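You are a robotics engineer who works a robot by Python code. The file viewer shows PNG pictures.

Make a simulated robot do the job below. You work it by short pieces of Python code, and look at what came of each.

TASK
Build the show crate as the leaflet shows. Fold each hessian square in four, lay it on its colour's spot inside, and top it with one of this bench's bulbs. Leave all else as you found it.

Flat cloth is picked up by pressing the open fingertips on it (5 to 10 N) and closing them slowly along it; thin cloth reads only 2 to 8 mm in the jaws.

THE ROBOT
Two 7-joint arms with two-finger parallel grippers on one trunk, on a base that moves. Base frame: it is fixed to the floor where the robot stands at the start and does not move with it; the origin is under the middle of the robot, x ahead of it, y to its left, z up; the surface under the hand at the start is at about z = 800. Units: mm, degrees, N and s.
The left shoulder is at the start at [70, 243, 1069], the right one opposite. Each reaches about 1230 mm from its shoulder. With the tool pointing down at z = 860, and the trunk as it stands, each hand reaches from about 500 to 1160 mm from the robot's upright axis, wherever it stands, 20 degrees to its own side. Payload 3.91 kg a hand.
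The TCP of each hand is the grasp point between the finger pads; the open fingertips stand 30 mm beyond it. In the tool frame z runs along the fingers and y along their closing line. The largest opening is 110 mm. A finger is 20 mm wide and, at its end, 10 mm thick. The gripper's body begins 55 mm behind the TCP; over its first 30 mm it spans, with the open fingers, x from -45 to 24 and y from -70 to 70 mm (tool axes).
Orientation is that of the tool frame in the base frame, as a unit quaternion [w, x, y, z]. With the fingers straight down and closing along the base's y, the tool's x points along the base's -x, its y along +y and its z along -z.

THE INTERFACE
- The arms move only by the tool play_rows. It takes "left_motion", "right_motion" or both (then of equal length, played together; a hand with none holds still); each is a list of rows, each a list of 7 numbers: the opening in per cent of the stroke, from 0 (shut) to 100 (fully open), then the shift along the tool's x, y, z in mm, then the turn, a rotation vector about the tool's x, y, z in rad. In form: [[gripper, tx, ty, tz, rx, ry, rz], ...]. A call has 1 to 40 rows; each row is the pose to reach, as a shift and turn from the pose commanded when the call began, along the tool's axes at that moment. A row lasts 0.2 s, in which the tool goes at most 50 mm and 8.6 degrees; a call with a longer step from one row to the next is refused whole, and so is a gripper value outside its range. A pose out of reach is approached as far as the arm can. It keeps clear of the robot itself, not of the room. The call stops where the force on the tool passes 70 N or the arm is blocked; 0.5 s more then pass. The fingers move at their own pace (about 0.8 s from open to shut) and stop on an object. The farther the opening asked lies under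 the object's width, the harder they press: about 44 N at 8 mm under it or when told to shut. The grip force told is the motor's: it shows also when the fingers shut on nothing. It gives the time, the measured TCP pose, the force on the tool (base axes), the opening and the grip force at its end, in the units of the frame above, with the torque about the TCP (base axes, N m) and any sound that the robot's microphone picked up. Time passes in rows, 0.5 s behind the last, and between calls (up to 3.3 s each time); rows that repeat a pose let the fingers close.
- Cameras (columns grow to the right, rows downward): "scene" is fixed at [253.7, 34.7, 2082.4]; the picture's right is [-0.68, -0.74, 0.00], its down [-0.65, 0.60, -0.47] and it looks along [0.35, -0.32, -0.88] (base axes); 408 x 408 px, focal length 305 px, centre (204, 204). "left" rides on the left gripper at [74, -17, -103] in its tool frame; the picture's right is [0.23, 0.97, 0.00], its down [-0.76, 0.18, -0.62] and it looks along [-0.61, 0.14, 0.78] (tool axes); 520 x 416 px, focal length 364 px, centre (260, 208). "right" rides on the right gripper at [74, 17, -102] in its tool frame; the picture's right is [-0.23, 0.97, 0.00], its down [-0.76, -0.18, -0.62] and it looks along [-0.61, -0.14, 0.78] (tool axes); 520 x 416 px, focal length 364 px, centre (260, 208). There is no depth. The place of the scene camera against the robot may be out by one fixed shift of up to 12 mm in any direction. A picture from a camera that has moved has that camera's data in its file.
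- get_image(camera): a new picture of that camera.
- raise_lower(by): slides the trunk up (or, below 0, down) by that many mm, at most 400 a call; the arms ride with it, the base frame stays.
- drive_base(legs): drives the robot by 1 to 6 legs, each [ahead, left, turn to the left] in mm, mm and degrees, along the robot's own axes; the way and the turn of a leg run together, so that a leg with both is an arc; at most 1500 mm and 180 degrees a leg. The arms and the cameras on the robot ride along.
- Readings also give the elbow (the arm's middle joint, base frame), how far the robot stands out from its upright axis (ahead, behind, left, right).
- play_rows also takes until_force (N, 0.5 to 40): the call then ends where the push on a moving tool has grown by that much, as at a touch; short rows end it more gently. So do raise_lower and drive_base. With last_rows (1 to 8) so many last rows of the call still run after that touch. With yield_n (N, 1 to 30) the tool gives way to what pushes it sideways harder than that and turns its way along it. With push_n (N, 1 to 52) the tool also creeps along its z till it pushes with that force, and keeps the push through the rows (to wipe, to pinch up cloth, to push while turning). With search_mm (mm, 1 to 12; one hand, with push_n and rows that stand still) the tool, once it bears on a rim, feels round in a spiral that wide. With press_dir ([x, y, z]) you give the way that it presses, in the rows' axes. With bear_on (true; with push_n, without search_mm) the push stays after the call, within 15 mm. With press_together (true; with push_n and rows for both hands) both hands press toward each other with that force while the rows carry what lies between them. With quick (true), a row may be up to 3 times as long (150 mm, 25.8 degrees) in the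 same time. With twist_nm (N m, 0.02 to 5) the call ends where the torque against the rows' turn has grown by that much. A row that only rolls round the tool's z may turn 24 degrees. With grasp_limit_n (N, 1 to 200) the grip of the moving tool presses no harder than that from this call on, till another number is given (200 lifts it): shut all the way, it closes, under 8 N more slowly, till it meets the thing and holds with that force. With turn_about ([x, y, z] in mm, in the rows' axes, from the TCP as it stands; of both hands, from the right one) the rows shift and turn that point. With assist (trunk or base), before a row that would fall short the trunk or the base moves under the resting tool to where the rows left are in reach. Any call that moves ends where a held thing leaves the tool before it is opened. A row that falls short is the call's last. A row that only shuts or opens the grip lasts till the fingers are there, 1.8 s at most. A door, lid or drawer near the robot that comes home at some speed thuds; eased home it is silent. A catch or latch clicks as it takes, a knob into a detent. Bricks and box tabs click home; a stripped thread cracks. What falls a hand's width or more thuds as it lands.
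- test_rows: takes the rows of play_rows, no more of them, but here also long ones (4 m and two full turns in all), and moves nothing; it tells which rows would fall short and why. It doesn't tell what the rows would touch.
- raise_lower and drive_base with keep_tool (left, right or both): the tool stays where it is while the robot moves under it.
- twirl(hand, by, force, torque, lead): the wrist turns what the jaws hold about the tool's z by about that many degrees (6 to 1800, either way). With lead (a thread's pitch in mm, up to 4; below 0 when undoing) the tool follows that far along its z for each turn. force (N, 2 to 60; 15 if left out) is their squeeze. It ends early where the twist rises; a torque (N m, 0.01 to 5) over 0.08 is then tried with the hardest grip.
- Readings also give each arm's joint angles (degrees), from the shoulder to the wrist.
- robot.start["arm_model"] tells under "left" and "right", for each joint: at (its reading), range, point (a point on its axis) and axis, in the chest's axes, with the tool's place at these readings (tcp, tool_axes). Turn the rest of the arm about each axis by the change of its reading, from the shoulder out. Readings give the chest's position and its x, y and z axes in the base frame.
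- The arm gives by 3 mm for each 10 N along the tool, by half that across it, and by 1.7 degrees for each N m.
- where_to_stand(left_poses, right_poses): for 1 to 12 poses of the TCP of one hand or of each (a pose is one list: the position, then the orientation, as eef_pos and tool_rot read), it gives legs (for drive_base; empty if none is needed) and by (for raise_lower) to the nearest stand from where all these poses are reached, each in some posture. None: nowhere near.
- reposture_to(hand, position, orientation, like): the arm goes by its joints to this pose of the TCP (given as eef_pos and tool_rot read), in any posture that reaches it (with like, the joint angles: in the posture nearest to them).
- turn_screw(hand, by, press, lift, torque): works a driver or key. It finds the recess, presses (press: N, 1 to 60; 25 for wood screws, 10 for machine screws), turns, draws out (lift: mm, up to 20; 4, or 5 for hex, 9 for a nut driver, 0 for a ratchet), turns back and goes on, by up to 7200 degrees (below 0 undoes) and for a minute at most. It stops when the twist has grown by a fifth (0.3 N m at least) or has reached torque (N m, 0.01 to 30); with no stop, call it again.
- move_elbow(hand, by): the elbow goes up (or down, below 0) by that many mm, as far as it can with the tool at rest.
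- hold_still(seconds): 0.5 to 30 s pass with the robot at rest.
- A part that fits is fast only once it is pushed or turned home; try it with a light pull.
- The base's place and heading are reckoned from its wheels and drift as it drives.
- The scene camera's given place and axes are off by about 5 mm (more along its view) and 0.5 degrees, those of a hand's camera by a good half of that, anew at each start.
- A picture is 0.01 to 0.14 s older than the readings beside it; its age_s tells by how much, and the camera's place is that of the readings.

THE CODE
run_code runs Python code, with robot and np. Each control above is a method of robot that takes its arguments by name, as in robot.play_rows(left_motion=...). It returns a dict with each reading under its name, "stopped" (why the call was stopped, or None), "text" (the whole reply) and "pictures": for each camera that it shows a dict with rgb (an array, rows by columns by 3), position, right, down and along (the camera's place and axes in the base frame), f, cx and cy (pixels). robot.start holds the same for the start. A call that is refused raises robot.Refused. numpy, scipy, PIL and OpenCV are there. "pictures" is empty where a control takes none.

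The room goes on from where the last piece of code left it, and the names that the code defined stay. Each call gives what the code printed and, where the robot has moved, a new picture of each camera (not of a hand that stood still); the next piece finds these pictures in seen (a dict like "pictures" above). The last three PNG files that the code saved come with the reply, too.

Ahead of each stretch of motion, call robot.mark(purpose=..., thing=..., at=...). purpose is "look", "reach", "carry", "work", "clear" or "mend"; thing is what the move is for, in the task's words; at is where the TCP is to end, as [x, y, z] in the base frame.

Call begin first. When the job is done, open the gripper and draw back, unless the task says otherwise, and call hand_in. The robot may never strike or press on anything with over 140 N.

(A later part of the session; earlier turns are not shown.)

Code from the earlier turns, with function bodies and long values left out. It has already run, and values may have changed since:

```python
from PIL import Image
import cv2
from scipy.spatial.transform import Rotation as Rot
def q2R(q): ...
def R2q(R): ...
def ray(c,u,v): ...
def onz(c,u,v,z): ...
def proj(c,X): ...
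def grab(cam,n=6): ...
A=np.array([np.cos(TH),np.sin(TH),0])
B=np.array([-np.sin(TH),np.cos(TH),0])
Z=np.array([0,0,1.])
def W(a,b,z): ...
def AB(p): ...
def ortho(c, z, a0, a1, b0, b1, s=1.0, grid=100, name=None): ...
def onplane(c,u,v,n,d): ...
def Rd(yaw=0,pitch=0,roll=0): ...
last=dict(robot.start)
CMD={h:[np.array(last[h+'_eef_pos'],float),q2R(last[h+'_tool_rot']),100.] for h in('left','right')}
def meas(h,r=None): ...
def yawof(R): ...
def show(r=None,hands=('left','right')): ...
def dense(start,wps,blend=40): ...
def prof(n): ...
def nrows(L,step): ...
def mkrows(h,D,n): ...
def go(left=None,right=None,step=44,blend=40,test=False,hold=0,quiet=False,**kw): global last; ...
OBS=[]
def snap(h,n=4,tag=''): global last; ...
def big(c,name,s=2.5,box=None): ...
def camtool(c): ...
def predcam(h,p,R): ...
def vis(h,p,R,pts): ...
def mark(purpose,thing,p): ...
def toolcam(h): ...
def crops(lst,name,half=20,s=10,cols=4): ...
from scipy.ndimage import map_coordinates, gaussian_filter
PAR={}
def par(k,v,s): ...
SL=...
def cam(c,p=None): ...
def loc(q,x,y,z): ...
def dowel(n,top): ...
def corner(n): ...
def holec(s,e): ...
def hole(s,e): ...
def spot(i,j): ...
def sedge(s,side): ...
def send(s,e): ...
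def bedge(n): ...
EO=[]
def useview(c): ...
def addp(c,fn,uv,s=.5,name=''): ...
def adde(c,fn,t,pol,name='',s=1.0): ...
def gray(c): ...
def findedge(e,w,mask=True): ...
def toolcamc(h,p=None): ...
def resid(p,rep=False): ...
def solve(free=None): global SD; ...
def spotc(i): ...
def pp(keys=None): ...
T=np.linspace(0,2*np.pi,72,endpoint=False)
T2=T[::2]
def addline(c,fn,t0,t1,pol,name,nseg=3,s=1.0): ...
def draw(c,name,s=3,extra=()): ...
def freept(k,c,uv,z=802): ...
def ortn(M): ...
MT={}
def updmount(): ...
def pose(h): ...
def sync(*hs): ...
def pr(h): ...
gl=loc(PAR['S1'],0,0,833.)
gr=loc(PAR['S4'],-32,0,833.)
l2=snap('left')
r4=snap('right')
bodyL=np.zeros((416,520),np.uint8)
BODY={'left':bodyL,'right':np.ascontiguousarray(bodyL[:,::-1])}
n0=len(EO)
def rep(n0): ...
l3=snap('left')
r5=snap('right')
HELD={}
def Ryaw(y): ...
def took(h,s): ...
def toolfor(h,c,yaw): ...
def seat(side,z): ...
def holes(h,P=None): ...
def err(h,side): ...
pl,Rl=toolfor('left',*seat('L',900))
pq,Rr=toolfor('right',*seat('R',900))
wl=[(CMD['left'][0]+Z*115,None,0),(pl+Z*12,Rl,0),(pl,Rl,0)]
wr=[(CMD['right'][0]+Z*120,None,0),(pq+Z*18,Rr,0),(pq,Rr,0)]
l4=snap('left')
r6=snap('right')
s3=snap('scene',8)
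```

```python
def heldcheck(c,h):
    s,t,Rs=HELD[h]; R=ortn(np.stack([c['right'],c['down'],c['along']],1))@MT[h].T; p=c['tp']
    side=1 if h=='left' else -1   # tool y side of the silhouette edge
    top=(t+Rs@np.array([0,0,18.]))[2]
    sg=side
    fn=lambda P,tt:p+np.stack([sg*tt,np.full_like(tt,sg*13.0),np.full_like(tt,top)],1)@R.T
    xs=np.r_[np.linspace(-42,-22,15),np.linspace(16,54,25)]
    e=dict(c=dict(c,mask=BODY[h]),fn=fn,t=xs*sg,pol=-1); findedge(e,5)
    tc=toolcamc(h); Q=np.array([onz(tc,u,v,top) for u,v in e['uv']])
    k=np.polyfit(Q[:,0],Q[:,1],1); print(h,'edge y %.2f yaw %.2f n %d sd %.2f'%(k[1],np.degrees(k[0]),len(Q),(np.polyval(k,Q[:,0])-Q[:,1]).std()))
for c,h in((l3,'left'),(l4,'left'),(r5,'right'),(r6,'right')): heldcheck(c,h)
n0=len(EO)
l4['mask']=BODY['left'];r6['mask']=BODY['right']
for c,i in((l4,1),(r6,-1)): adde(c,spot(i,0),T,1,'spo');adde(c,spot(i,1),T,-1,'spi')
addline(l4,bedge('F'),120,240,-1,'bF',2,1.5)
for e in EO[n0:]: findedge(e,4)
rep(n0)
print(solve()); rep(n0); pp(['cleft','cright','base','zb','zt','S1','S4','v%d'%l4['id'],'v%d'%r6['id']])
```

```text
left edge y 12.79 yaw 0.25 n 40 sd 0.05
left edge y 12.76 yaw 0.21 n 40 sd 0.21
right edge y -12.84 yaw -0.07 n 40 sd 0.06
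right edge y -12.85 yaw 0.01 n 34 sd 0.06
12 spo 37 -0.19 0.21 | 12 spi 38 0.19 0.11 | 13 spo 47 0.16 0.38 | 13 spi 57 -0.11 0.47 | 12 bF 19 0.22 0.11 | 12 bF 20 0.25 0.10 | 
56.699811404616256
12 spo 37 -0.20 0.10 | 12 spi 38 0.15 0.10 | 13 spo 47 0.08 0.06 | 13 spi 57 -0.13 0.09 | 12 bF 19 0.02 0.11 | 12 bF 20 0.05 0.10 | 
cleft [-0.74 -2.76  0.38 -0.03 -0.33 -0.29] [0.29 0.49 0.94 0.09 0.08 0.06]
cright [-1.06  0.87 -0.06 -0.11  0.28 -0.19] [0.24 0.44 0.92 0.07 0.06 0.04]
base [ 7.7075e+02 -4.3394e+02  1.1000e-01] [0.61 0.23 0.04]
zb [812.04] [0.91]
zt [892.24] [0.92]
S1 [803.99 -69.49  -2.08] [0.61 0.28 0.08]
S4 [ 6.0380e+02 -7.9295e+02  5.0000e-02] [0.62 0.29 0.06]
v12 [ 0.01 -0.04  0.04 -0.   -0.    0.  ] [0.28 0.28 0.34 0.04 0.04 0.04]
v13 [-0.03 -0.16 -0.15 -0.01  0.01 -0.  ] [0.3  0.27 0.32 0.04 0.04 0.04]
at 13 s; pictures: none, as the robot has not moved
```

```python
HELD['left'][2]=Rot.from_rotvec([0,0,np.radians(.2)]).as_matrix()@HELD['left'][2]
sync()
w={}
for h,sd in(('left','L'),('right','R')):
    w[h]=[toolfor(h,*seat(sd,895))+(0,),toolfor(h,*seat(sd,811))+(0,)]
mark('carry','short slats',w['left'][-1][0])
r=go(**w,step=10,blend=0,until_force=8)
err('left','L');err('right','R'); print(r['text'][-300:])
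```

```text
left ab [ 771.4 -133.9  845.5] yaw 0.40 zax [ 0.002 -0.002 -1.   ] F [1.  0.2 2.8] T [ 0.06  0.34 -0.1 ] gap 25.0 gf 43.9 J [89.6, -16.0, -92.4, 71.8, 90.0, -87.1, 63.2] elb [ 501.  298. 1064.]
right ab [ 738.9 -734.4  844.6] yaw 0.29 zax [ 0.002  0.002 -1.   ] F [-0.5  1.2  1.7] T [-0.04 -0.42 -0.01] gap 25.0 gf 44.1 J [63.1, 113.0, -78.5, 91.2, 100.0, -75.9, 2.8] elb [ 242. -720. 1156.]
t 17.3 stopped None base [-3.3, 0.2, -0.2] trunk [-514.0, 426.0] []
left hole-tip {'NL': [0.5, -0.3, -80.5], 'FL': [0.5, 0.2, -80.5]}
right hole-tip {'NR': [-0.3, -0.8, -80.3], 'FR': [-0.3, 0.3, -80.4]}
 allow a turn about the tool's z of: [170.0, -170.0]
trunk travel left (down, up): [-514.0, 426.0]
robot x, y, heading: [-3.3, 0.2, -0.2]
stands out: [690.0, 270.0, 320.0, 1040.0]
chest position: [6.3, -8.3, 1067.8]
chest axes: [[1.0, 0.0002, -0.0059], [-0.0001, 1.0, 0.0077], [0.0059, -0.0077, 1.0]]
at 17 s; pictures: scene, right, left
```

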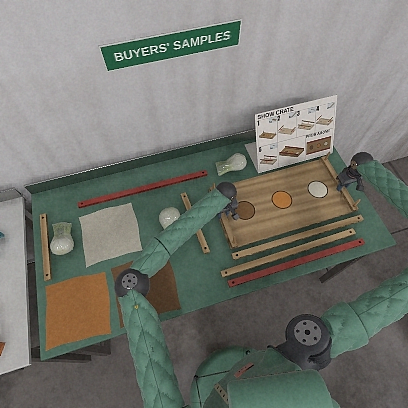

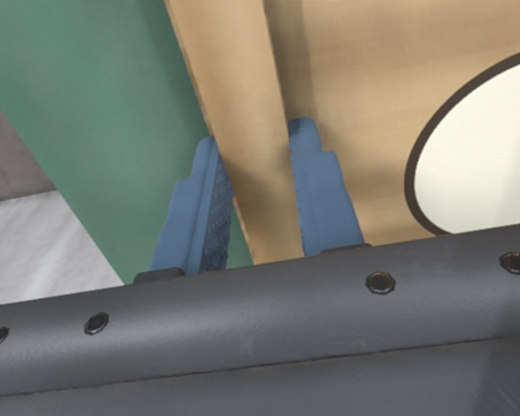

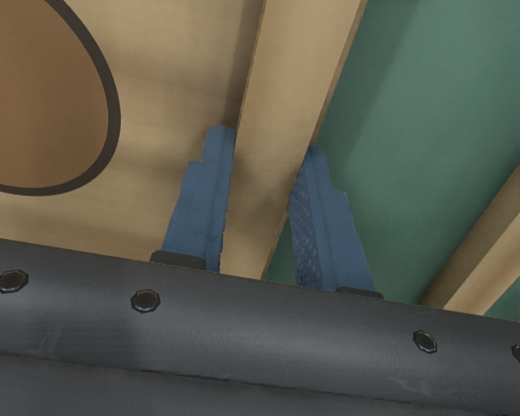

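```python
def go(left=None,right=None,step=44,blend=40,test=False,hold=0,quiet=False,first=None,then=None,nmin=1,**kw):
    global last
    wp={h:w for h,w in(('left',left),('right',right)) if w is not None}
    st={h:[CMD[h][0],CMD[h][1],(first or {}).get(h,CMD[h][2])] for h in wp}
    for h in wp:
        out=[];cur=st[h]
        for w in wp[h]:
            w=[cur[i] if (i>=len(w) or w[i] is None) else w[i] for i in range(3)]; w[0]=np.array(w[0],float); out.append(w);cur=w
        wp[h]=out
    D={h:dense(st[h],wp[h],blend) for h in wp}
    n=max(nmin,max(nrows(D[h][3][-1],step) for h in wp))
    args={h+'_motion':mkrows(h,D[h],n) for h in wp}
    for h in wp:
        k=h+'_motion'
        if first: args[k]=[[float(st[h][2]),0,0,0,0,0,0]]+args[k]
        if then: args[k]=args[k]+[[float(then.get(h,args[k][-1][0]))]+args[k][-1][1:]]
        args[k]=args[k]+[args[k][-1]]*hold
    if test:
        r=robot.test_rows(**args); print(n,'rows:',r['text']); return r
    r=robot.play_rows(**args,**kw); last=r
    for h in wp:
        CMD[h]=list(wp[h][-1])
        if then and h in then and not r['stopped']: CMD[h][2]=then[h]
        if r['stopped'] or kw.get('push_n') or kw.get('yield_n'):
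            p,R=meas(h); CMD[h][0]=p; CMD[h][1]=R
    if not quiet: show(r,tuple(wp))
    return r
sync()
gr=loc(PAR['L1'],0,0,833.);Rr=Rd(PAR['L1'][2])
hl=W(748,680,1068)
wl=[(CMD['left'][0]+Z*130,None,38),(W(760,200,1040),Rd(0),60),(hl,Rd(0),60)]
wr=[(CMD['right'][0]+Z*125,None,37),(gr+Z*110,Rr,34),(gr+Z*30,Rr,34)]
go(left=wl,right=wr,first={'left':38,'right':37},test=True)
print(vis('left',hl,Rd(0),dict(n=(731,663.6,818),f=(1011,662.8,818))))
go(left=[(hl,Rd(0)),(W(871,663,833),Rd(0)),(W(871,663,980),Rd(0)),(W(771,-134,980),Rd(0))],test=True,step=400)
go(right=[(gr+Z*100,Rr),(gr,Rr),(W(911,-434,940),Rr),(W(911,-434,863),Rr),(W(519,-360,833),Rr),(W(785,0,833),Rd(0)),(W(1030,182,833),Rd(90)),(W(1030,182,960),Rd(90))],test=True,step=90)
```

```text
24 rows: every row is in reach
{'f': (201, 235)}
7 rows: every row is in reach
30 rows: right hand would fall short: row 19, 20, 21, 22, 23, 24, 25, 26, 27, 28, 29, 30 (row 19: the arm would meet the other arm; short by 6.0 mm and 1.0 degrees; another posture of the arm reaches the last pose; with assist the robot looks for a place from which the rows are in reach)
at 17 s; pictures: scene
```

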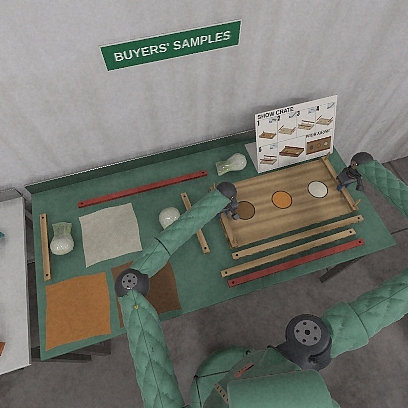

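```python
for hl in (W(738,660,1075),W(740,650,1075)): print(vis('left',hl,Rd(0),dict(n=(731,663.6,818),f=(1011,662.8,818))))
hl=W(738,655,1078)
wl=[(CMD['left'][0]+Z*130,None,38),(W(750,200,1040),Rd(0),50),(hl,Rd(0),50)]
wr=[(CMD['right'][0]+Z*125,None,37),(gr+Z*110,Rr,34),(gr,Rr,34)]
mark('reach','long slat',gr)
go(left=wl,right=wr,first={'left':38,'right':37},blend=35)
pr('right'); l5=snap('left'); r7=snap('right'); s4=snap('scene',8); big(l5,'l.png',3)
```

```text
{'n': (265, 17), 'f': (216, 239)}
{'n': (276, 17), 'f': (223, 239)}
left ab [ 734.9  655.4 1075.3] yaw 0.29 zax [ 0.004 -0.001 -1.   ] F [ 0.1 -0.5  0.6] T [ 0.07  0.02 -0.01] gap 55.8 gf 0.0 J [100.0, 36.8, -84.3, 71.2, 93.9, -103.1, 10.6] elb [ 243.  706. 1151.]
right ab [ 573.3 -430.6  831.8] yaw 89.99 zax [-0.004 -0.002 -1.   ] F [0.1 0.2 0.3] T [-0.02  0.01  0.  ] gap 37.8 gf 0.1 J [66.9, 118.9, -81.1, 134.8, 89.5, -74.1, -48.1] elb [ 185. -724. 1163.]
t 23.7 stopped None base [-3.3, 0.2, -0.2] trunk [-514.0, 426.0] []
right [ 573.28 -430.56  831.8 ] yaw 90.05 z [-0.27 -0.22]
at 24 s; pictures: scene, right, left, l.png
```

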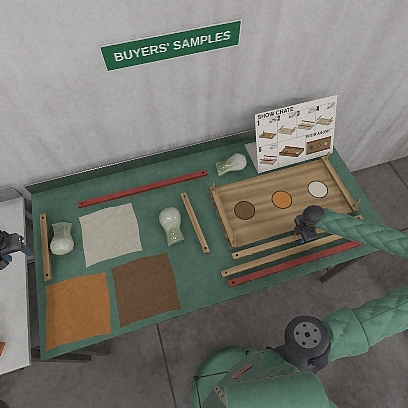

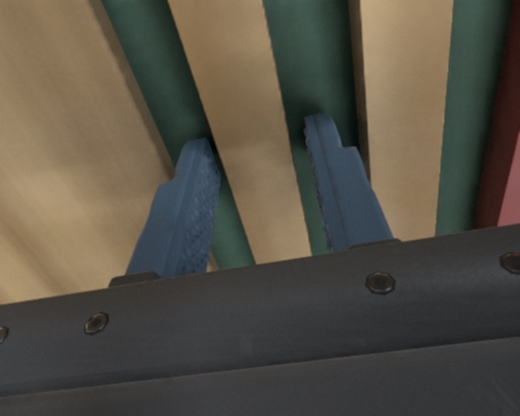

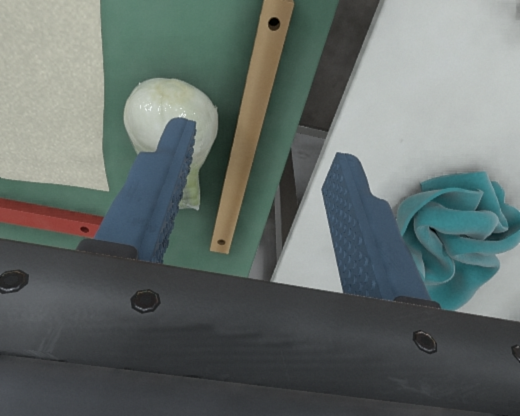

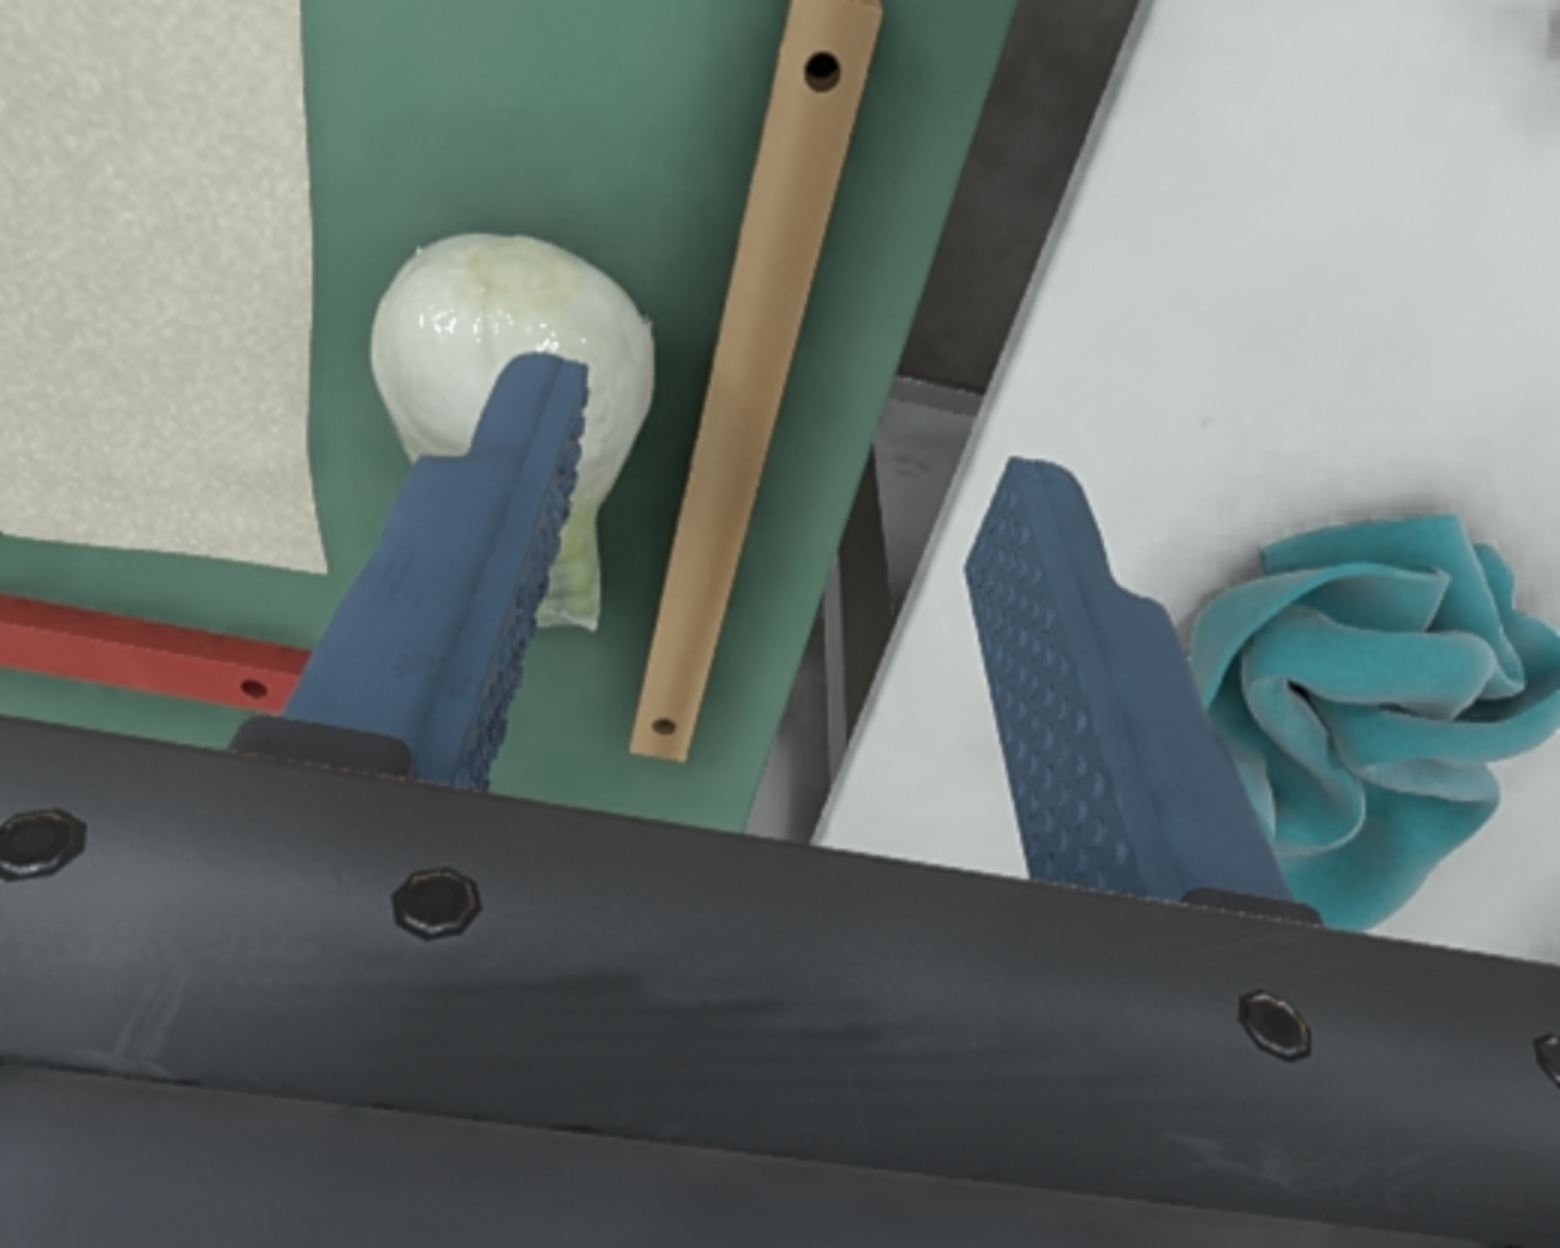

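```python
n0=len(EO)
l5['mask']=BODY['left']; r7['mask']=BODY['right']
for s,e,uv in [('S3',-1,(822,70)),('S3',1,(664,726)),('R2',1,(254,688))]: addp(l5,holec(s,e),np.array(uv)/3+[0.1,0.4],1.0,s)
for e in EO[n0:]: findedge(e,4)
solve()
adde(l5,hole('S3',-1),T2,1,'h');adde(l5,hole('S3',1),T2,1,'h');adde(l5,hole('R2',1),T2,1,'h')
addline(l5,sedge('S3',1),-150,150,-1,'e',3,1.5);addline(l5,sedge('S3',-1),-150,150,-1,'e',3,1.5)
addline(r7,sedge('L1',-1),-50,45,-1,'eL1-',2,1.5);addline(r7,sedge('L1',1),-45,50,-1,'eL1+',2,1.5);addline(r7,sedge('L2',1),35,120,-1,'eL2',2,1.5)
for w in (4,2):
    for e in EO[n0:]: findedge(e,w)
    print(solve())
rep(n0); pp(['cleft','cright','base','zs','S3','R2','L1','L2'])
mark('reach','long slat',gr)
go(right=[(None,None,0)],hold=1)
took('right','L1'); r8=snap('right'); heldcheck(r8,'right'); sync('right')
pq,Rr=toolfor('right',*seat('F',900))
wr=[(CMD['right'][0]+Z*128,None,0),(pq+Z*26,Rr,0),(pq,Rr,0)]
mark('carry','long slat',pq)
go(right=wr,step=36,blend=20)
err('right','F'); r9=snap('right'); heldcheck(r9,'right'); s5=snap('scene',8)
ortho(cam(s5),918,560,1000,-850,0,2.0,name='o.png');
```

```text
63.93504294591226
63.86286741451528
15 h 36 -0.04 0.16 | 15 h 36 0.14 0.09 | 15 h 36 0.05 0.11 | 15 e 20 -0.13 0.07 | 15 e 20 -0.06 0.08 | 15 e 20 -0.02 0.09 | 15 e 20 -0.27 0.11 | 15 e 20 -0.06 0.15 | 15 e 20 -0.09 0.08 | 16 eL1- 20 -0.02 0.13 | 16 eL1- 20 0.09 0.12 | 16 eL1+ 20 0.14 0.32 | 16 eL1+ 20 -0.06 0.36 | 16 eL2 20 -0.05 0.11 | 16 eL2 16 0.06 0.10 | 
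cleft [-0.72 -2.73  0.85 -0.02 -0.34 -0.29] [0.29 0.49 0.83 0.08 0.08 0.06]
cright [-0.99  0.93  0.32 -0.09  0.26 -0.19] [0.22 0.44 0.81 0.07 0.06 0.04]
base [ 7.7102e+02 -4.3394e+02  1.1000e-01] [0.52 0.23 0.04]
zs [817.39] [0.84]
S3 [ 8.7134e+02  6.6337e+02 -5.0000e-02] [0.72 0.6  0.09]
R2 [1030.79  182.24   89.68] [1.46 0.82 0.25]
L1 [ 573.86 -430.48   89.84] [0.42 0.31 0.07]
L2 [ 519.46 -359.45   90.63] [0.48 0.36 0.09]
right ab [ 573.4 -430.6  832.2] yaw 89.99 zax [-0.005 -0.004 -1.   ] F [-0.6 -0.5  0.6] T [ 0.08 -0.06 -0.1 ] gap 25.4 gf 43.7 J [66.9, 118.8, -81.1, 134.8, 89.5, -74.2, -48.1] elb [ 185. -724. 1163.]
t 24.6 stopped None base [-3.3, 0.2, -0.2] trunk [-514.0, 426.0] []
right L1 in tool [-0.26 -0.64 32.8 ] yaw 0.19
right edge y -12.95 yaw 0.22 n 40 sd 0.04
right ab [ 910.6 -435.6  932.7] yaw 89.99 zax [-0.005 -0.004 -1.   ] F [-0.   0.3 -1.5] T [-0.04 -0.01  0.  ] gap 25.4 gf 44.3 J [65.1, 86.5, -56.9, 91.8, 88.5, -98.2, -60.3] elb [ 454. -649. 1060.]
t 29.0 stopped None base [-3.3, 0.2, -0.2] trunk [-514.0, 426.0] []
right hole-tip {'FR': [-1.0, -1.8, 7.9], 'FL': [-0.3, -1.8, 8.0]}
right edge y -12.88 yaw 0.07 n 16 sd 0.05
at 29 s; pictures: scene, right, o.png
```

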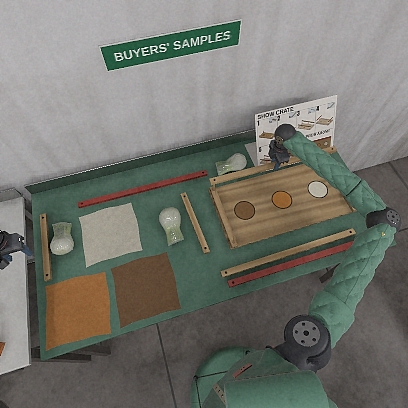

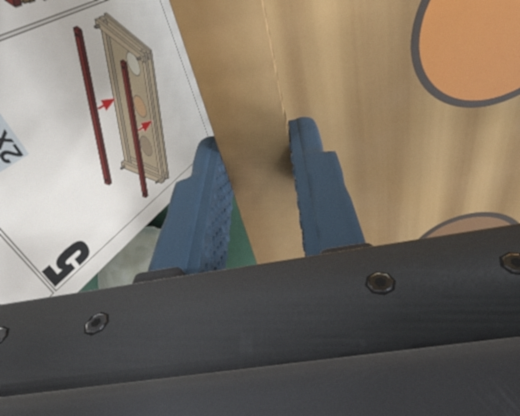

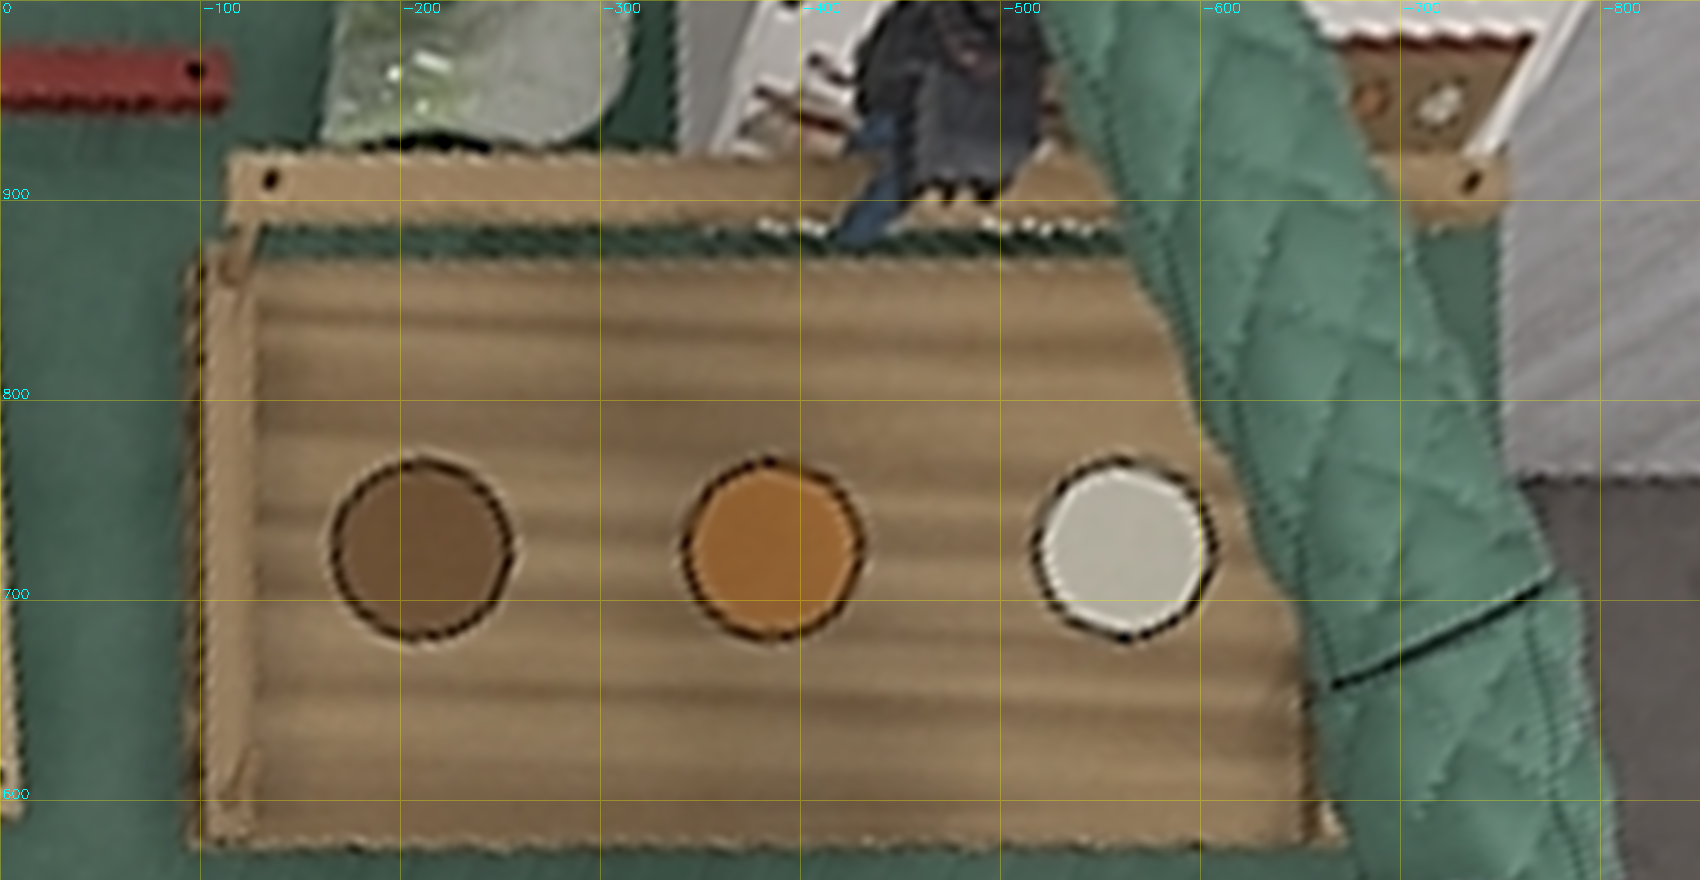

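```python
def heldcheck(c,h):
    s,t,Rs=HELD[h]; R=ortn(np.stack([c['right'],c['down'],c['along']],1))@MT[h].T; p=c['tp']
    sg=1 if h=='left' else -1
    top=(t+Rs@np.array([0,0,18.]))[2]; tc=toolcamc(h)
    xs=np.r_[np.linspace(-42,-20,20),np.linspace(16,54,30)]
    X=np.stack([xs,np.full_like(xs,sg*13.),np.full_like(xs,top)],1)
    ys=np.arange(-1.5,1.51,.03); G=X[:,None]+ys[None,:,None]*np.array([0,1,0])
    uv=proj(tc,G); img=gaussian_filter(c['rgb'].astype(float),(0.6,0.6,0))
    pr_=np.stack([map_coordinates(img[...,k],[uv[...,1]-.5,uv[...,0]-.5],order=3,mode='nearest') for k in range(3)],-1)
    g=np.linalg.norm(pr_[:,10:]-pr_[:,:-10],axis=2); i=g.argmax(1); y=ys[5:-5][i]+sg*13
    ok=(g.max(1)>5)&(i>0)&(i<g.shape[1]-1)&(uv[:,50,1]>3)&(BODY[h][(uv[:,50,1]+6).astype(int).clip(0,415),uv[:,50,0].astype(int)]==0)
    for it in range(3):
        k=np.polyfit(xs[ok],y[ok],1); d=np.polyval(k,xs)-y; ok&=abs(d)<max(2.2*d[ok].std(),.05)
    print(h,'edge y %.2f yaw %.2f n %d/%d sd %.2f'%(k[1],np.degrees(k[0]),(ok&(xs<0)).sum(),(ok&(xs>0)).sum(),d[ok].std())); return np.degrees(k[0])
for c in (r5,r6,r8,r9): heldcheck(c,'right')
n0=len(EO); r9['mask']=BODY['right']
for c,i in((r9,1),(r9,0)): adde(c,spot(i,0),T,1,'spo');adde(c,spot(i,1),T,-1,'spi')
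for e in EO[n0:]: findedge(e,3)
rep(n0)
print(solve()); rep(n0); pp(['cright','base','zb','zt','L1','v%d'%r9['id']])
def scenehole(c,X,z):
    cc=cam(c); u,v=proj(cc,X); g=c['rgb'][...,0].astype(float)
    uu,vv=np.meshgrid(np.arange(int(u)-2,int(u)+3),np.arange(int(v)-2,int(v)+3)); w=g[vv,uu]; w=np.clip(np.median(w)*0.9-w,0,None)
    w*=np.hypot(uu+.5-u,vv+.5-v)<2.0
    return AB(onz(cc,((uu+.5)*w).sum()/w.sum(),((vv+.5)*w).sum()/w.sum(),z))
for X in holes('right'): print(AB(X).round(1),scenehole(s5,X+Z*18,X[2]+18).round(1))
```

```text
right edge y -12.78 yaw -0.10 n 17/30 sd 0.05
right edge y -12.69 yaw -0.18 n 15/29 sd 0.04
right edge y -12.93 yaw 0.22 n 20/30 sd 0.04
right edge y -12.77 yaw 0.20 n 18/29 sd 0.03
19 spo 21 0.95 0.25 | 19 spi 19 1.05 0.18 | 19 spo 26 -0.90 0.65 | 19 spi 26 -0.62 0.68 | 
66.97128038902049
19 spo 21 -0.01 0.19 | 19 spi 19 0.03 0.10 | 19 spo 26 -0.13 0.06 | 19 spi 26 0.11 0.06 | 
cright [-0.98  0.88  0.1  -0.08  0.27 -0.19] [0.22 0.43 0.7  0.06 0.06 0.04]
base [ 7.7085e+02 -4.3382e+02  1.0000e-01] [0.42 0.21 0.04]
zb [811.9] [0.76]
zt [892.13] [0.82]
L1 [ 573.72 -430.37   89.83] [0.37 0.29 0.07]
v19 [-0.28 -0.24 -0.27 -0.02  0.01  0.01] [0.28 0.35 0.35 0.04 0.04 0.04]
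[ 910.6 -735.4  899.9] [ 908.9 -735.8  917.9]
[ 910.2 -135.4  899.9] [ 910.3 -135.5  917.9]
at 29 s; pictures: none, as the robot has not moved
```

```python
def setyaw(h,yw):
    Rs=HELD[h][2]; cur=np.arctan(Rs[1,0]/Rs[0,0]); HELD[h][2]=Rot.from_rotvec([0,0,np.radians(yw)-cur]).as_matrix()@Rs
setyaw('right',0.2); err('right','F')
def lower(hs,z,thing):
    sync(*hs); w={h:[toolfor(h,*seat(sd,896))+(0,),toolfor(h,*seat(sd,z-1))+(0,)] for h,sd in hs.items()}
    mark('carry',thing,list(w.values())[0][-1][0])
    r=go(**w,step=10,blend=0,until_force=8)
    for h,sd in hs.items(): err(h,sd)
    return r
lower({'right':'F'},830,'long slat')
```

```text
right hole-tip {'FR': [-1.8, -1.9, 7.7], 'FL': [0.9, -1.9, 7.8]}
right ab [ 910.7 -433.7  862.6] yaw 89.99 zax [-0.006 -0.001 -1.   ] F [-0.3  0.2 -1.7] T [-0.02 -0.05  0.01] gap 25.4 gf 44.0 J [60.1, 86.8, -59.2, 92.2, 88.3, -90.8, -60.1] elb [ 451. -652. 1054.]
t 32.3 stopped None base [-3.3, 0.2, -0.2] trunk [-514.0, 426.0] []
right hole-tip {'FR': [-1.7, 0.1, -62.7], 'FL': [1.0, 0.1, -62.0]}
at 32 s; pictures: scene, right
```

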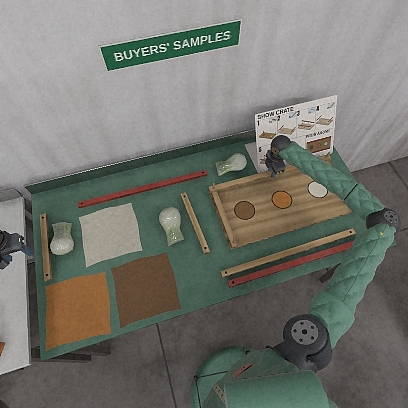

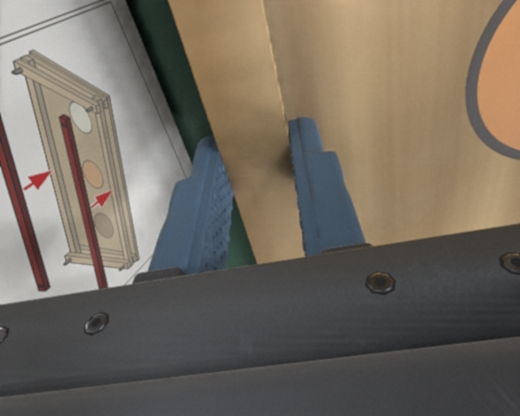

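```python
s6=snap('scene',8)
ortho(cam(s6),848,560,1000,-850,0,2.0,name='o.png');
# bulb beside S3
ortho(cam(l5),835,720,1060,500,720,4.0,grid=20,name='p.png');
ortho(cam(s6),835,720,1060,500,720,4.0,grid=20,name='q.png');
```

```text
at 32 s; pictures: o.png, p.png, q.png
```

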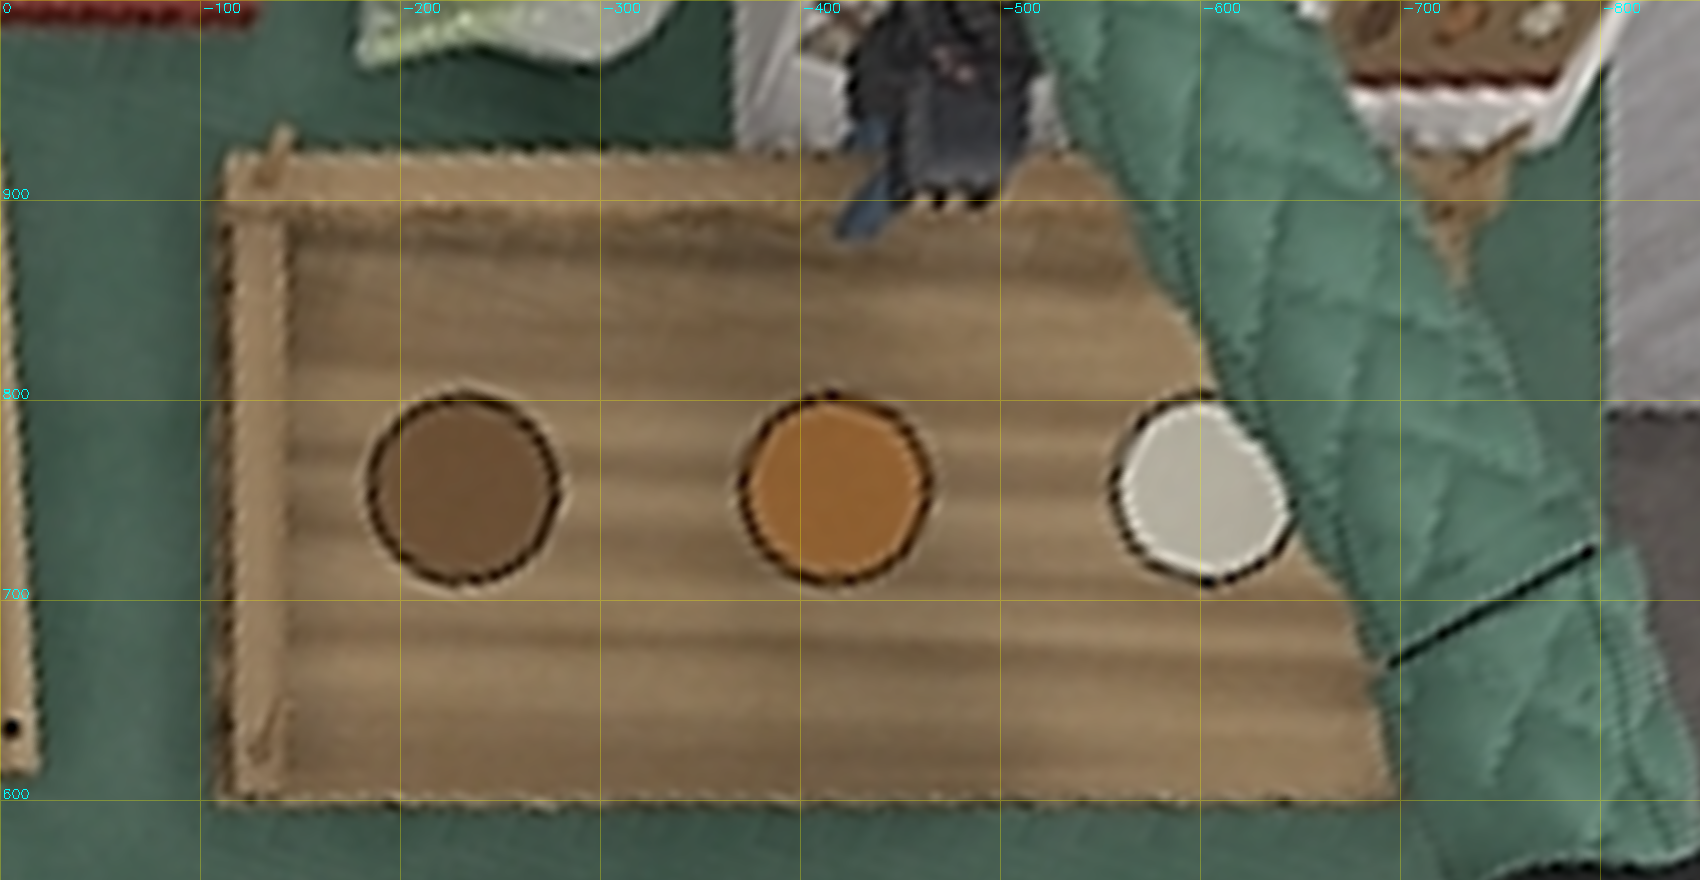

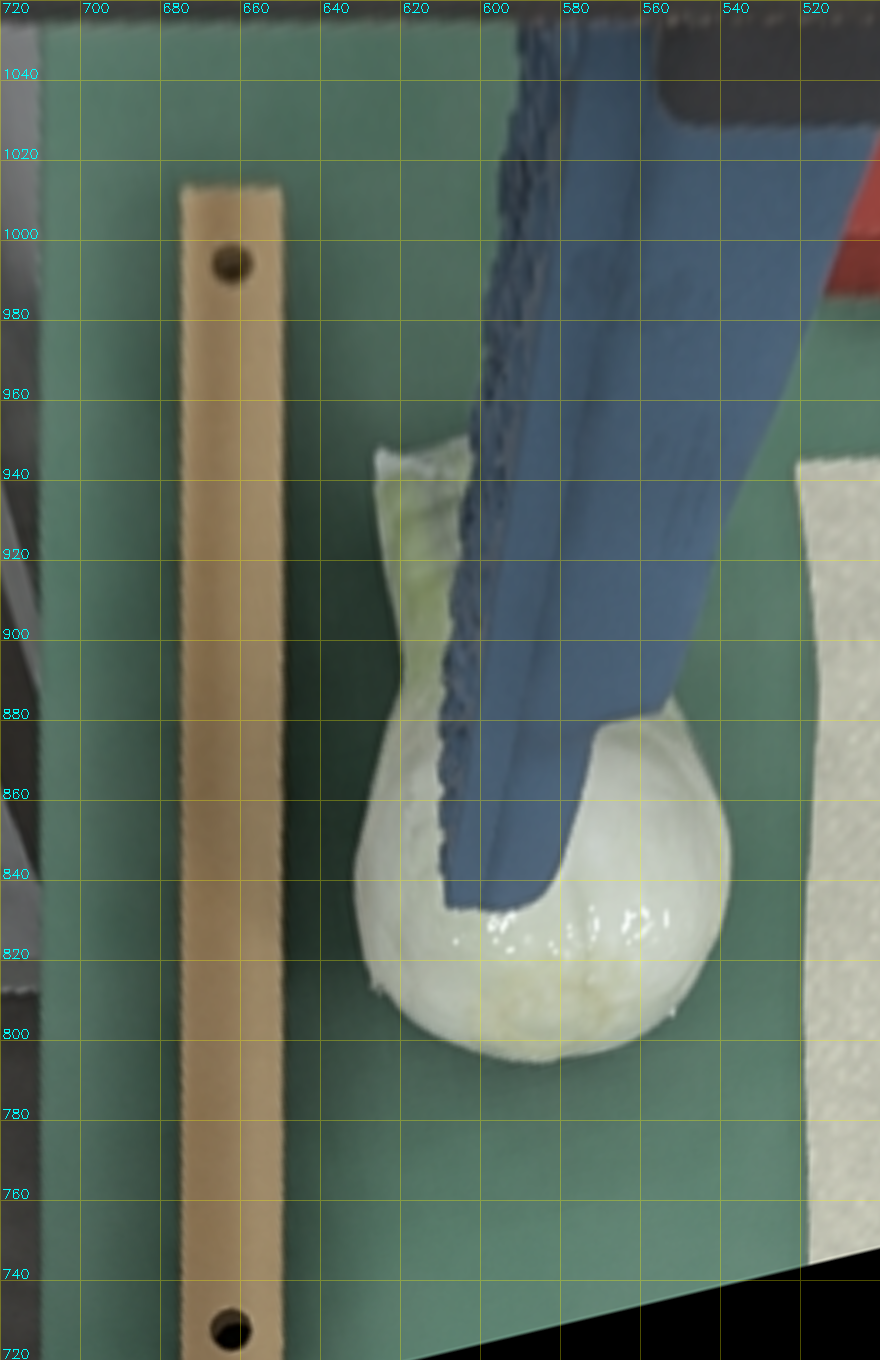

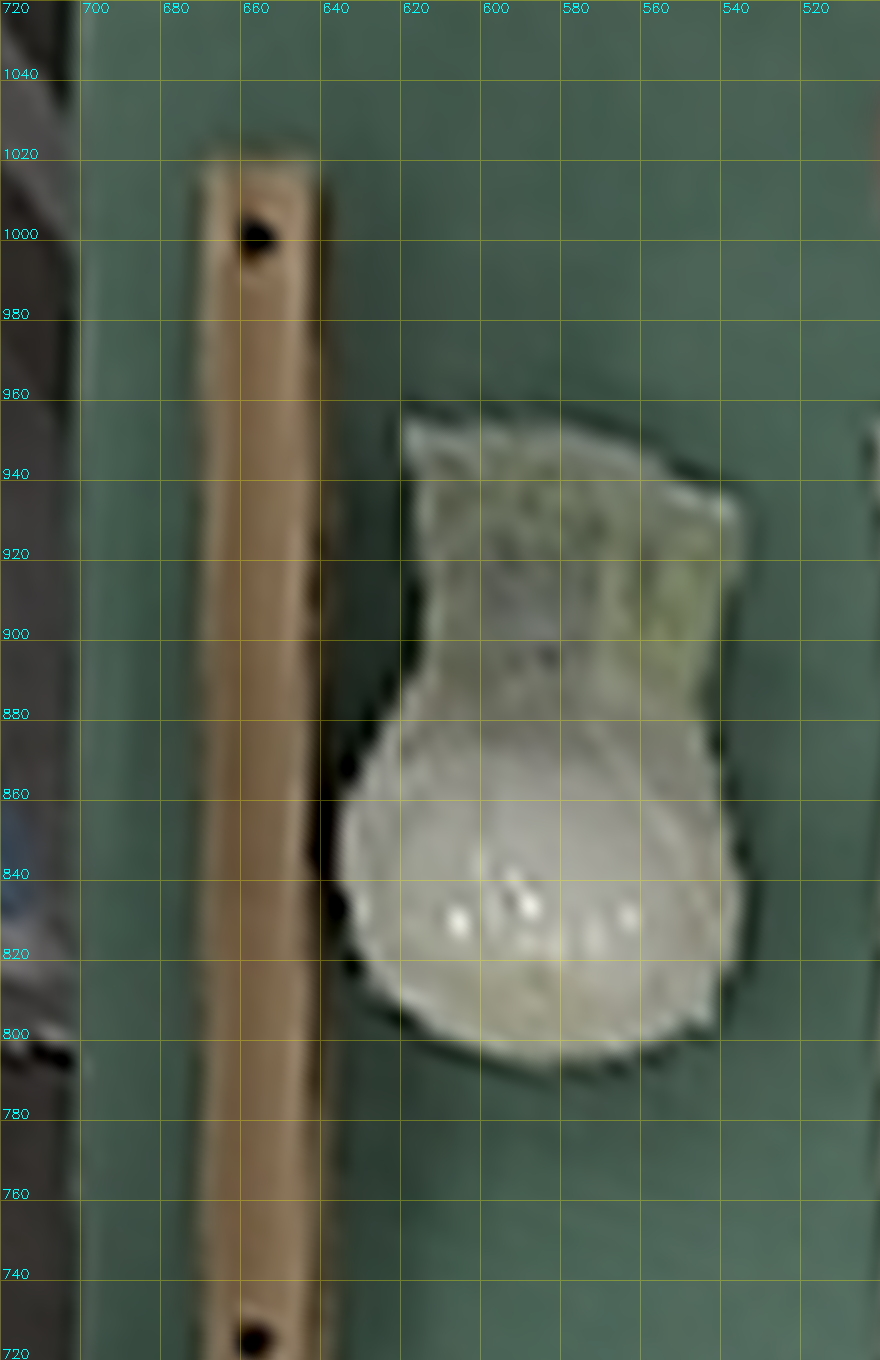

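```python
sync('right')
gr=loc(PAR['L2'],0,0,833.);Rr=Rd(PAR['L2'][2])
mark('reach','long slat',gr)
go(right=[(CMD['right'][0]+Z*65,None,34),(gr+Z*85,Rr,34),(gr,Rr,34)],first={'right':34},blend=30)
pr('right'); r10=snap('right')
n0=len(EO); r10['mask']=BODY['right']
addline(r10,sedge('L2',-1),-50,45,-1,'eL2-',2,1.5);addline(r10,sedge('L2',1),-45,50,-1,'eL2+',2,1.5);addline(r10,sedge('R1',1),-60,40,-1,'eR1',2,1.5)
for e in EO[n0:]: findedge(e,5)
rep(n0)
```

```text
right ab [ 524.2 -362.   886.6] yaw 90.50 zax [ 0.004  0.002 -1.   ] F [-0.2  0.6  0.3] T [-0.08 -0.04  0.01] gap 37.1 gf 0.0 J [66.1, 119.7, -72.2, 144.4, 93.8, -78.3, -39.3] elb [ 179. -722. 1175.]
t 35.6 stopped None base [-3.3, 0.2, -0.2] trunk [-514.0, 426.0] []
right [ 524.19 -361.98  886.6 ] yaw 90.50 z [0.16 0.1 ]
22 eL2- 20 -0.21 0.07 | 22 eL2- 20 -0.09 0.04 | 22 eL2+ 20 0.19 0.18 | 22 eL2+ 17 0.29 0.15 | 22 eR1 20 2.29 0.20 | 22 eR1 11 2.70 0.13 |
at 36 s; pictures: scene, right
```

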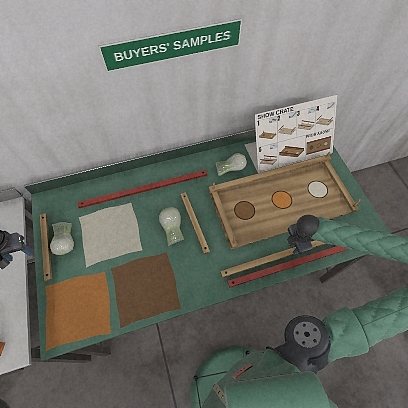

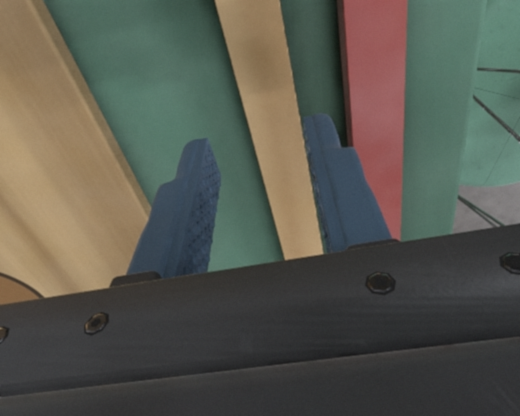

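```python
print(last['text'][:600])
print(solve()); rep(n0); pp(['L2','R1'])
sync('right')
for off in(-20,-30,-40):
    g=loc(PAR['L2'],off,0,833.); go(right=[(g+Z*35,Rd(PAR['L2'][2]),34),(g,Rd(PAR['L2'][2]),34)],blend=10,step=15,test=True)
```

```text
time_s: 35.6
left_eef_pos: [943.5, 281.7, 1074.1]
left_tool_rot: [0.001, 0.215, 0.977, -0.001]
left_wrist_force: [0.2, -0.6, -0.4]
left_wrist_torque: [0.07, 0.03, -0.01]
left_finger_gap: 55.8
left_grasp_force: 0.0
left_joint angles: [99.9, 36.7, -84.3, 71.3, 93.9, -103.0, 10.7]
left_elbow: [518.0, 536.0, 1151.0]
right_eef_pos: [322.1, -549.6, 886.6]
right_tool_rot: [0.002, -0.541, 0.841, -0.001]
right_wrist_force: [0.1, 0.6, 0.3]
right_wrist_torque: [-0.09, 0.0, 0.01]
right_finger_gap: 37.1
right_grasp_force: 0.0
right_joint angles: [66.1, 119.7, -72.2, 144.4, 93.8, -78.3, -39.3]
right_elbow: 
68.279287456167
22 eL2- 20 -0.01 0.06 | 22 eL2- 20 0.06 0.05 | 22 eL2+ 20 -0.00 0.18 | 22 eL2+ 17 0.04 0.14 | 22 eR1 20 -0.01 0.11 | 22 eR1 11 0.02 0.15 | 
L2 [ 519.33 -359.33   90.64] [0.32 0.35 0.07]
R1 [ 468.02 -373.53   90.06] [0.36 1.48 0.16]
6 rows: every row is in reach
7 rows: every row is in reach
7 rows: every row is in reach
at 36 s; pictures: scene
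```

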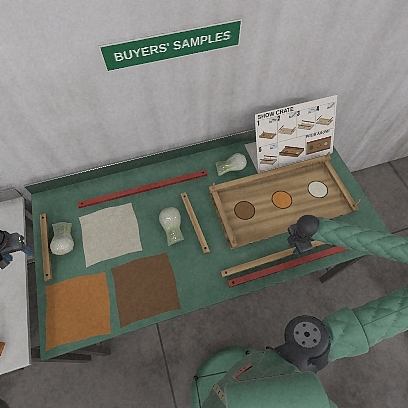

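```python
gr=loc(PAR['L2'],-28,0,833.);Rr=Rd(PAR['L2'][2])
mark('reach','long slat',gr)
go(right=[(gr+Z*32,Rr,34),(gr,Rr,34)],blend=12,step=25,then={'right':0},hold=1)
took('right','L2'); r11=snap('right'); setyaw('right',heldcheck(r11,'right')); sync('right')
pq,Rr=toolfor('right',*seat('N',900)); p0=CMD['right'][0]
wr=[(p0+Z*30,None,0),(p0+W(22,-35,122),None,0),(pq+Z*20,Rr,0),(pq,Rr,0)]
t=go(right=wr,step=36,blend=16,test=True)
if 'every row' in t['text']:
    mark('carry','long slat',pq)
    go(right=wr,step=36,blend=16)
    r12=snap('right'); setyaw('right',heldcheck(r12,'right')); err('right','N'); s7=snap('scene',8)
    for X in holes('right'): print(AB(X).round(1),scenehole(s7,X+Z*18,X[2]+18).round(1))
```

```text
right ab [ 519.7 -387.2  834.1] yaw 91.01 zax [ 0.001  0.002 -1.   ] F [-0.1  0.6  2.2] T [-0.32 -0.   -0.1 ] gap 25.4 gf 44.4 J [64.3, 120.9, -80.1, 143.0, 87.7, -71.8, -42.4] elb [ 171. -720. 1182.]
t 38.1 stopped None base [-3.3, 0.2, -0.2] trunk [-514.0, 426.0] []
right L2 in tool [-27.82  -0.11  34.64] yaw 0.42
right edge y -12.85 yaw 0.16 n 20/28 sd 0.03
9 rows: every row is in reach
right ab [ 631.9 -461.6  933.9] yaw 90.09 zax [-0.002 -0.006 -1.   ] F [ 0.1  0.  -1. ] T [-0.04  0.    0.  ] gap 25.4 gf 44.0 J [65.8, 117.6, -67.3, 126.5, 98.9, -84.2, -54.4] elb [ 199. -722. 1173.]
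t 40.3 stopped None base [-3.3, 0.2, -0.2] trunk [-514.0, 426.0] []
right edge y -12.56 yaw -0.04 n 15/30 sd 0.26
right hole-tip {'NR': [1.1, 0.1, 9.6], 'NL': [0.7, 0.0, 4.3]}
[ 632.5 -734.   901.7] [ 637.4 -733.6  919.7]
[ 631.1 -134.   896.4] [ 633.5 -133.7  914.4]
at 40 s; pictures: scene, right
```

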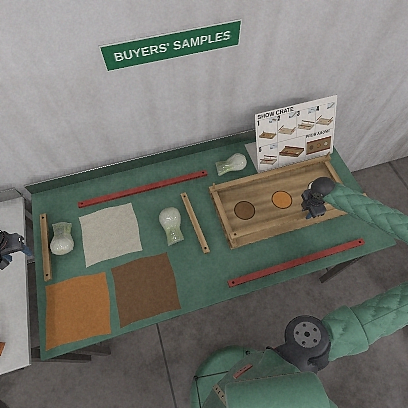

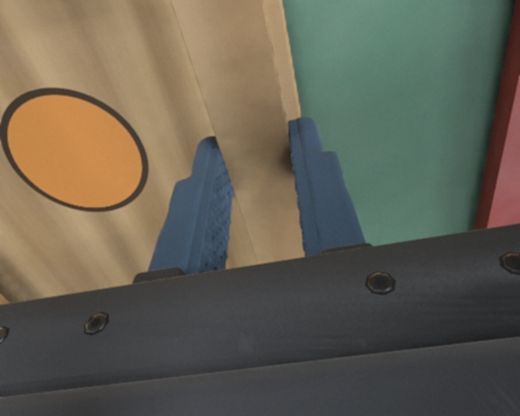

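```python
ortho(cam(s7),917,560,720,-850,0,2.0,name='o.png');
def toolview(c,h,z,s=8):
    tc=toolcamc(h); xs=np.arange(-50,60,1/s); ys=np.arange(-25,25,1/s); Y,X=np.meshgrid(ys,xs)
    uv=proj(tc,np.stack([X,-Y,np.full_like(X,z)],-1)).astype(np.float32)
    im=cv2.remap(c['rgb'],uv[...,0]-.5,uv[...,1]-.5,cv2.INTER_CUBIC).astype(float)
    im=np.ascontiguousarray(((im-80)*2).clip(0,255).astype(np.uint8))
    for y in(-13,13): im[::12,int((y+25)*s)]=(0,0,255)
    return im
Image.fromarray(np.hstack([toolview(c,'right',16.6) for c in (r11,r12)])).save('p.png')
n0=len(EO); r12['mask']=BODY['right']
adde(r12,spot(0,0),T,1,'spo');adde(r12,spot(0,1),T,-1,'spi')
for e in EO[n0:]: findedge(e,3)
rep(n0); print(solve()); rep(n0); pp(['cright','base','v%d'%r12['id']])
```

```text
24 spo 64 0.15 0.39 | 24 spi 72 -0.11 0.45 | 
69.36087467758423
24 spo 64 0.11 0.08 | 24 spi 72 -0.09 0.10 | 
cright [-0.98  0.87  0.14 -0.09  0.28 -0.19] [0.2  0.42 0.64 0.06 0.05 0.04]
base [ 7.7091e+02 -4.3377e+02  1.0000e-01] [0.37 0.2  0.04]
v24 [-0.19 -0.04 -0.1  -0.    0.01 -0.  ] [0.29 0.31 0.33 0.04 0.04 0.04]
at 40 s; pictures: o.png, p.png
```

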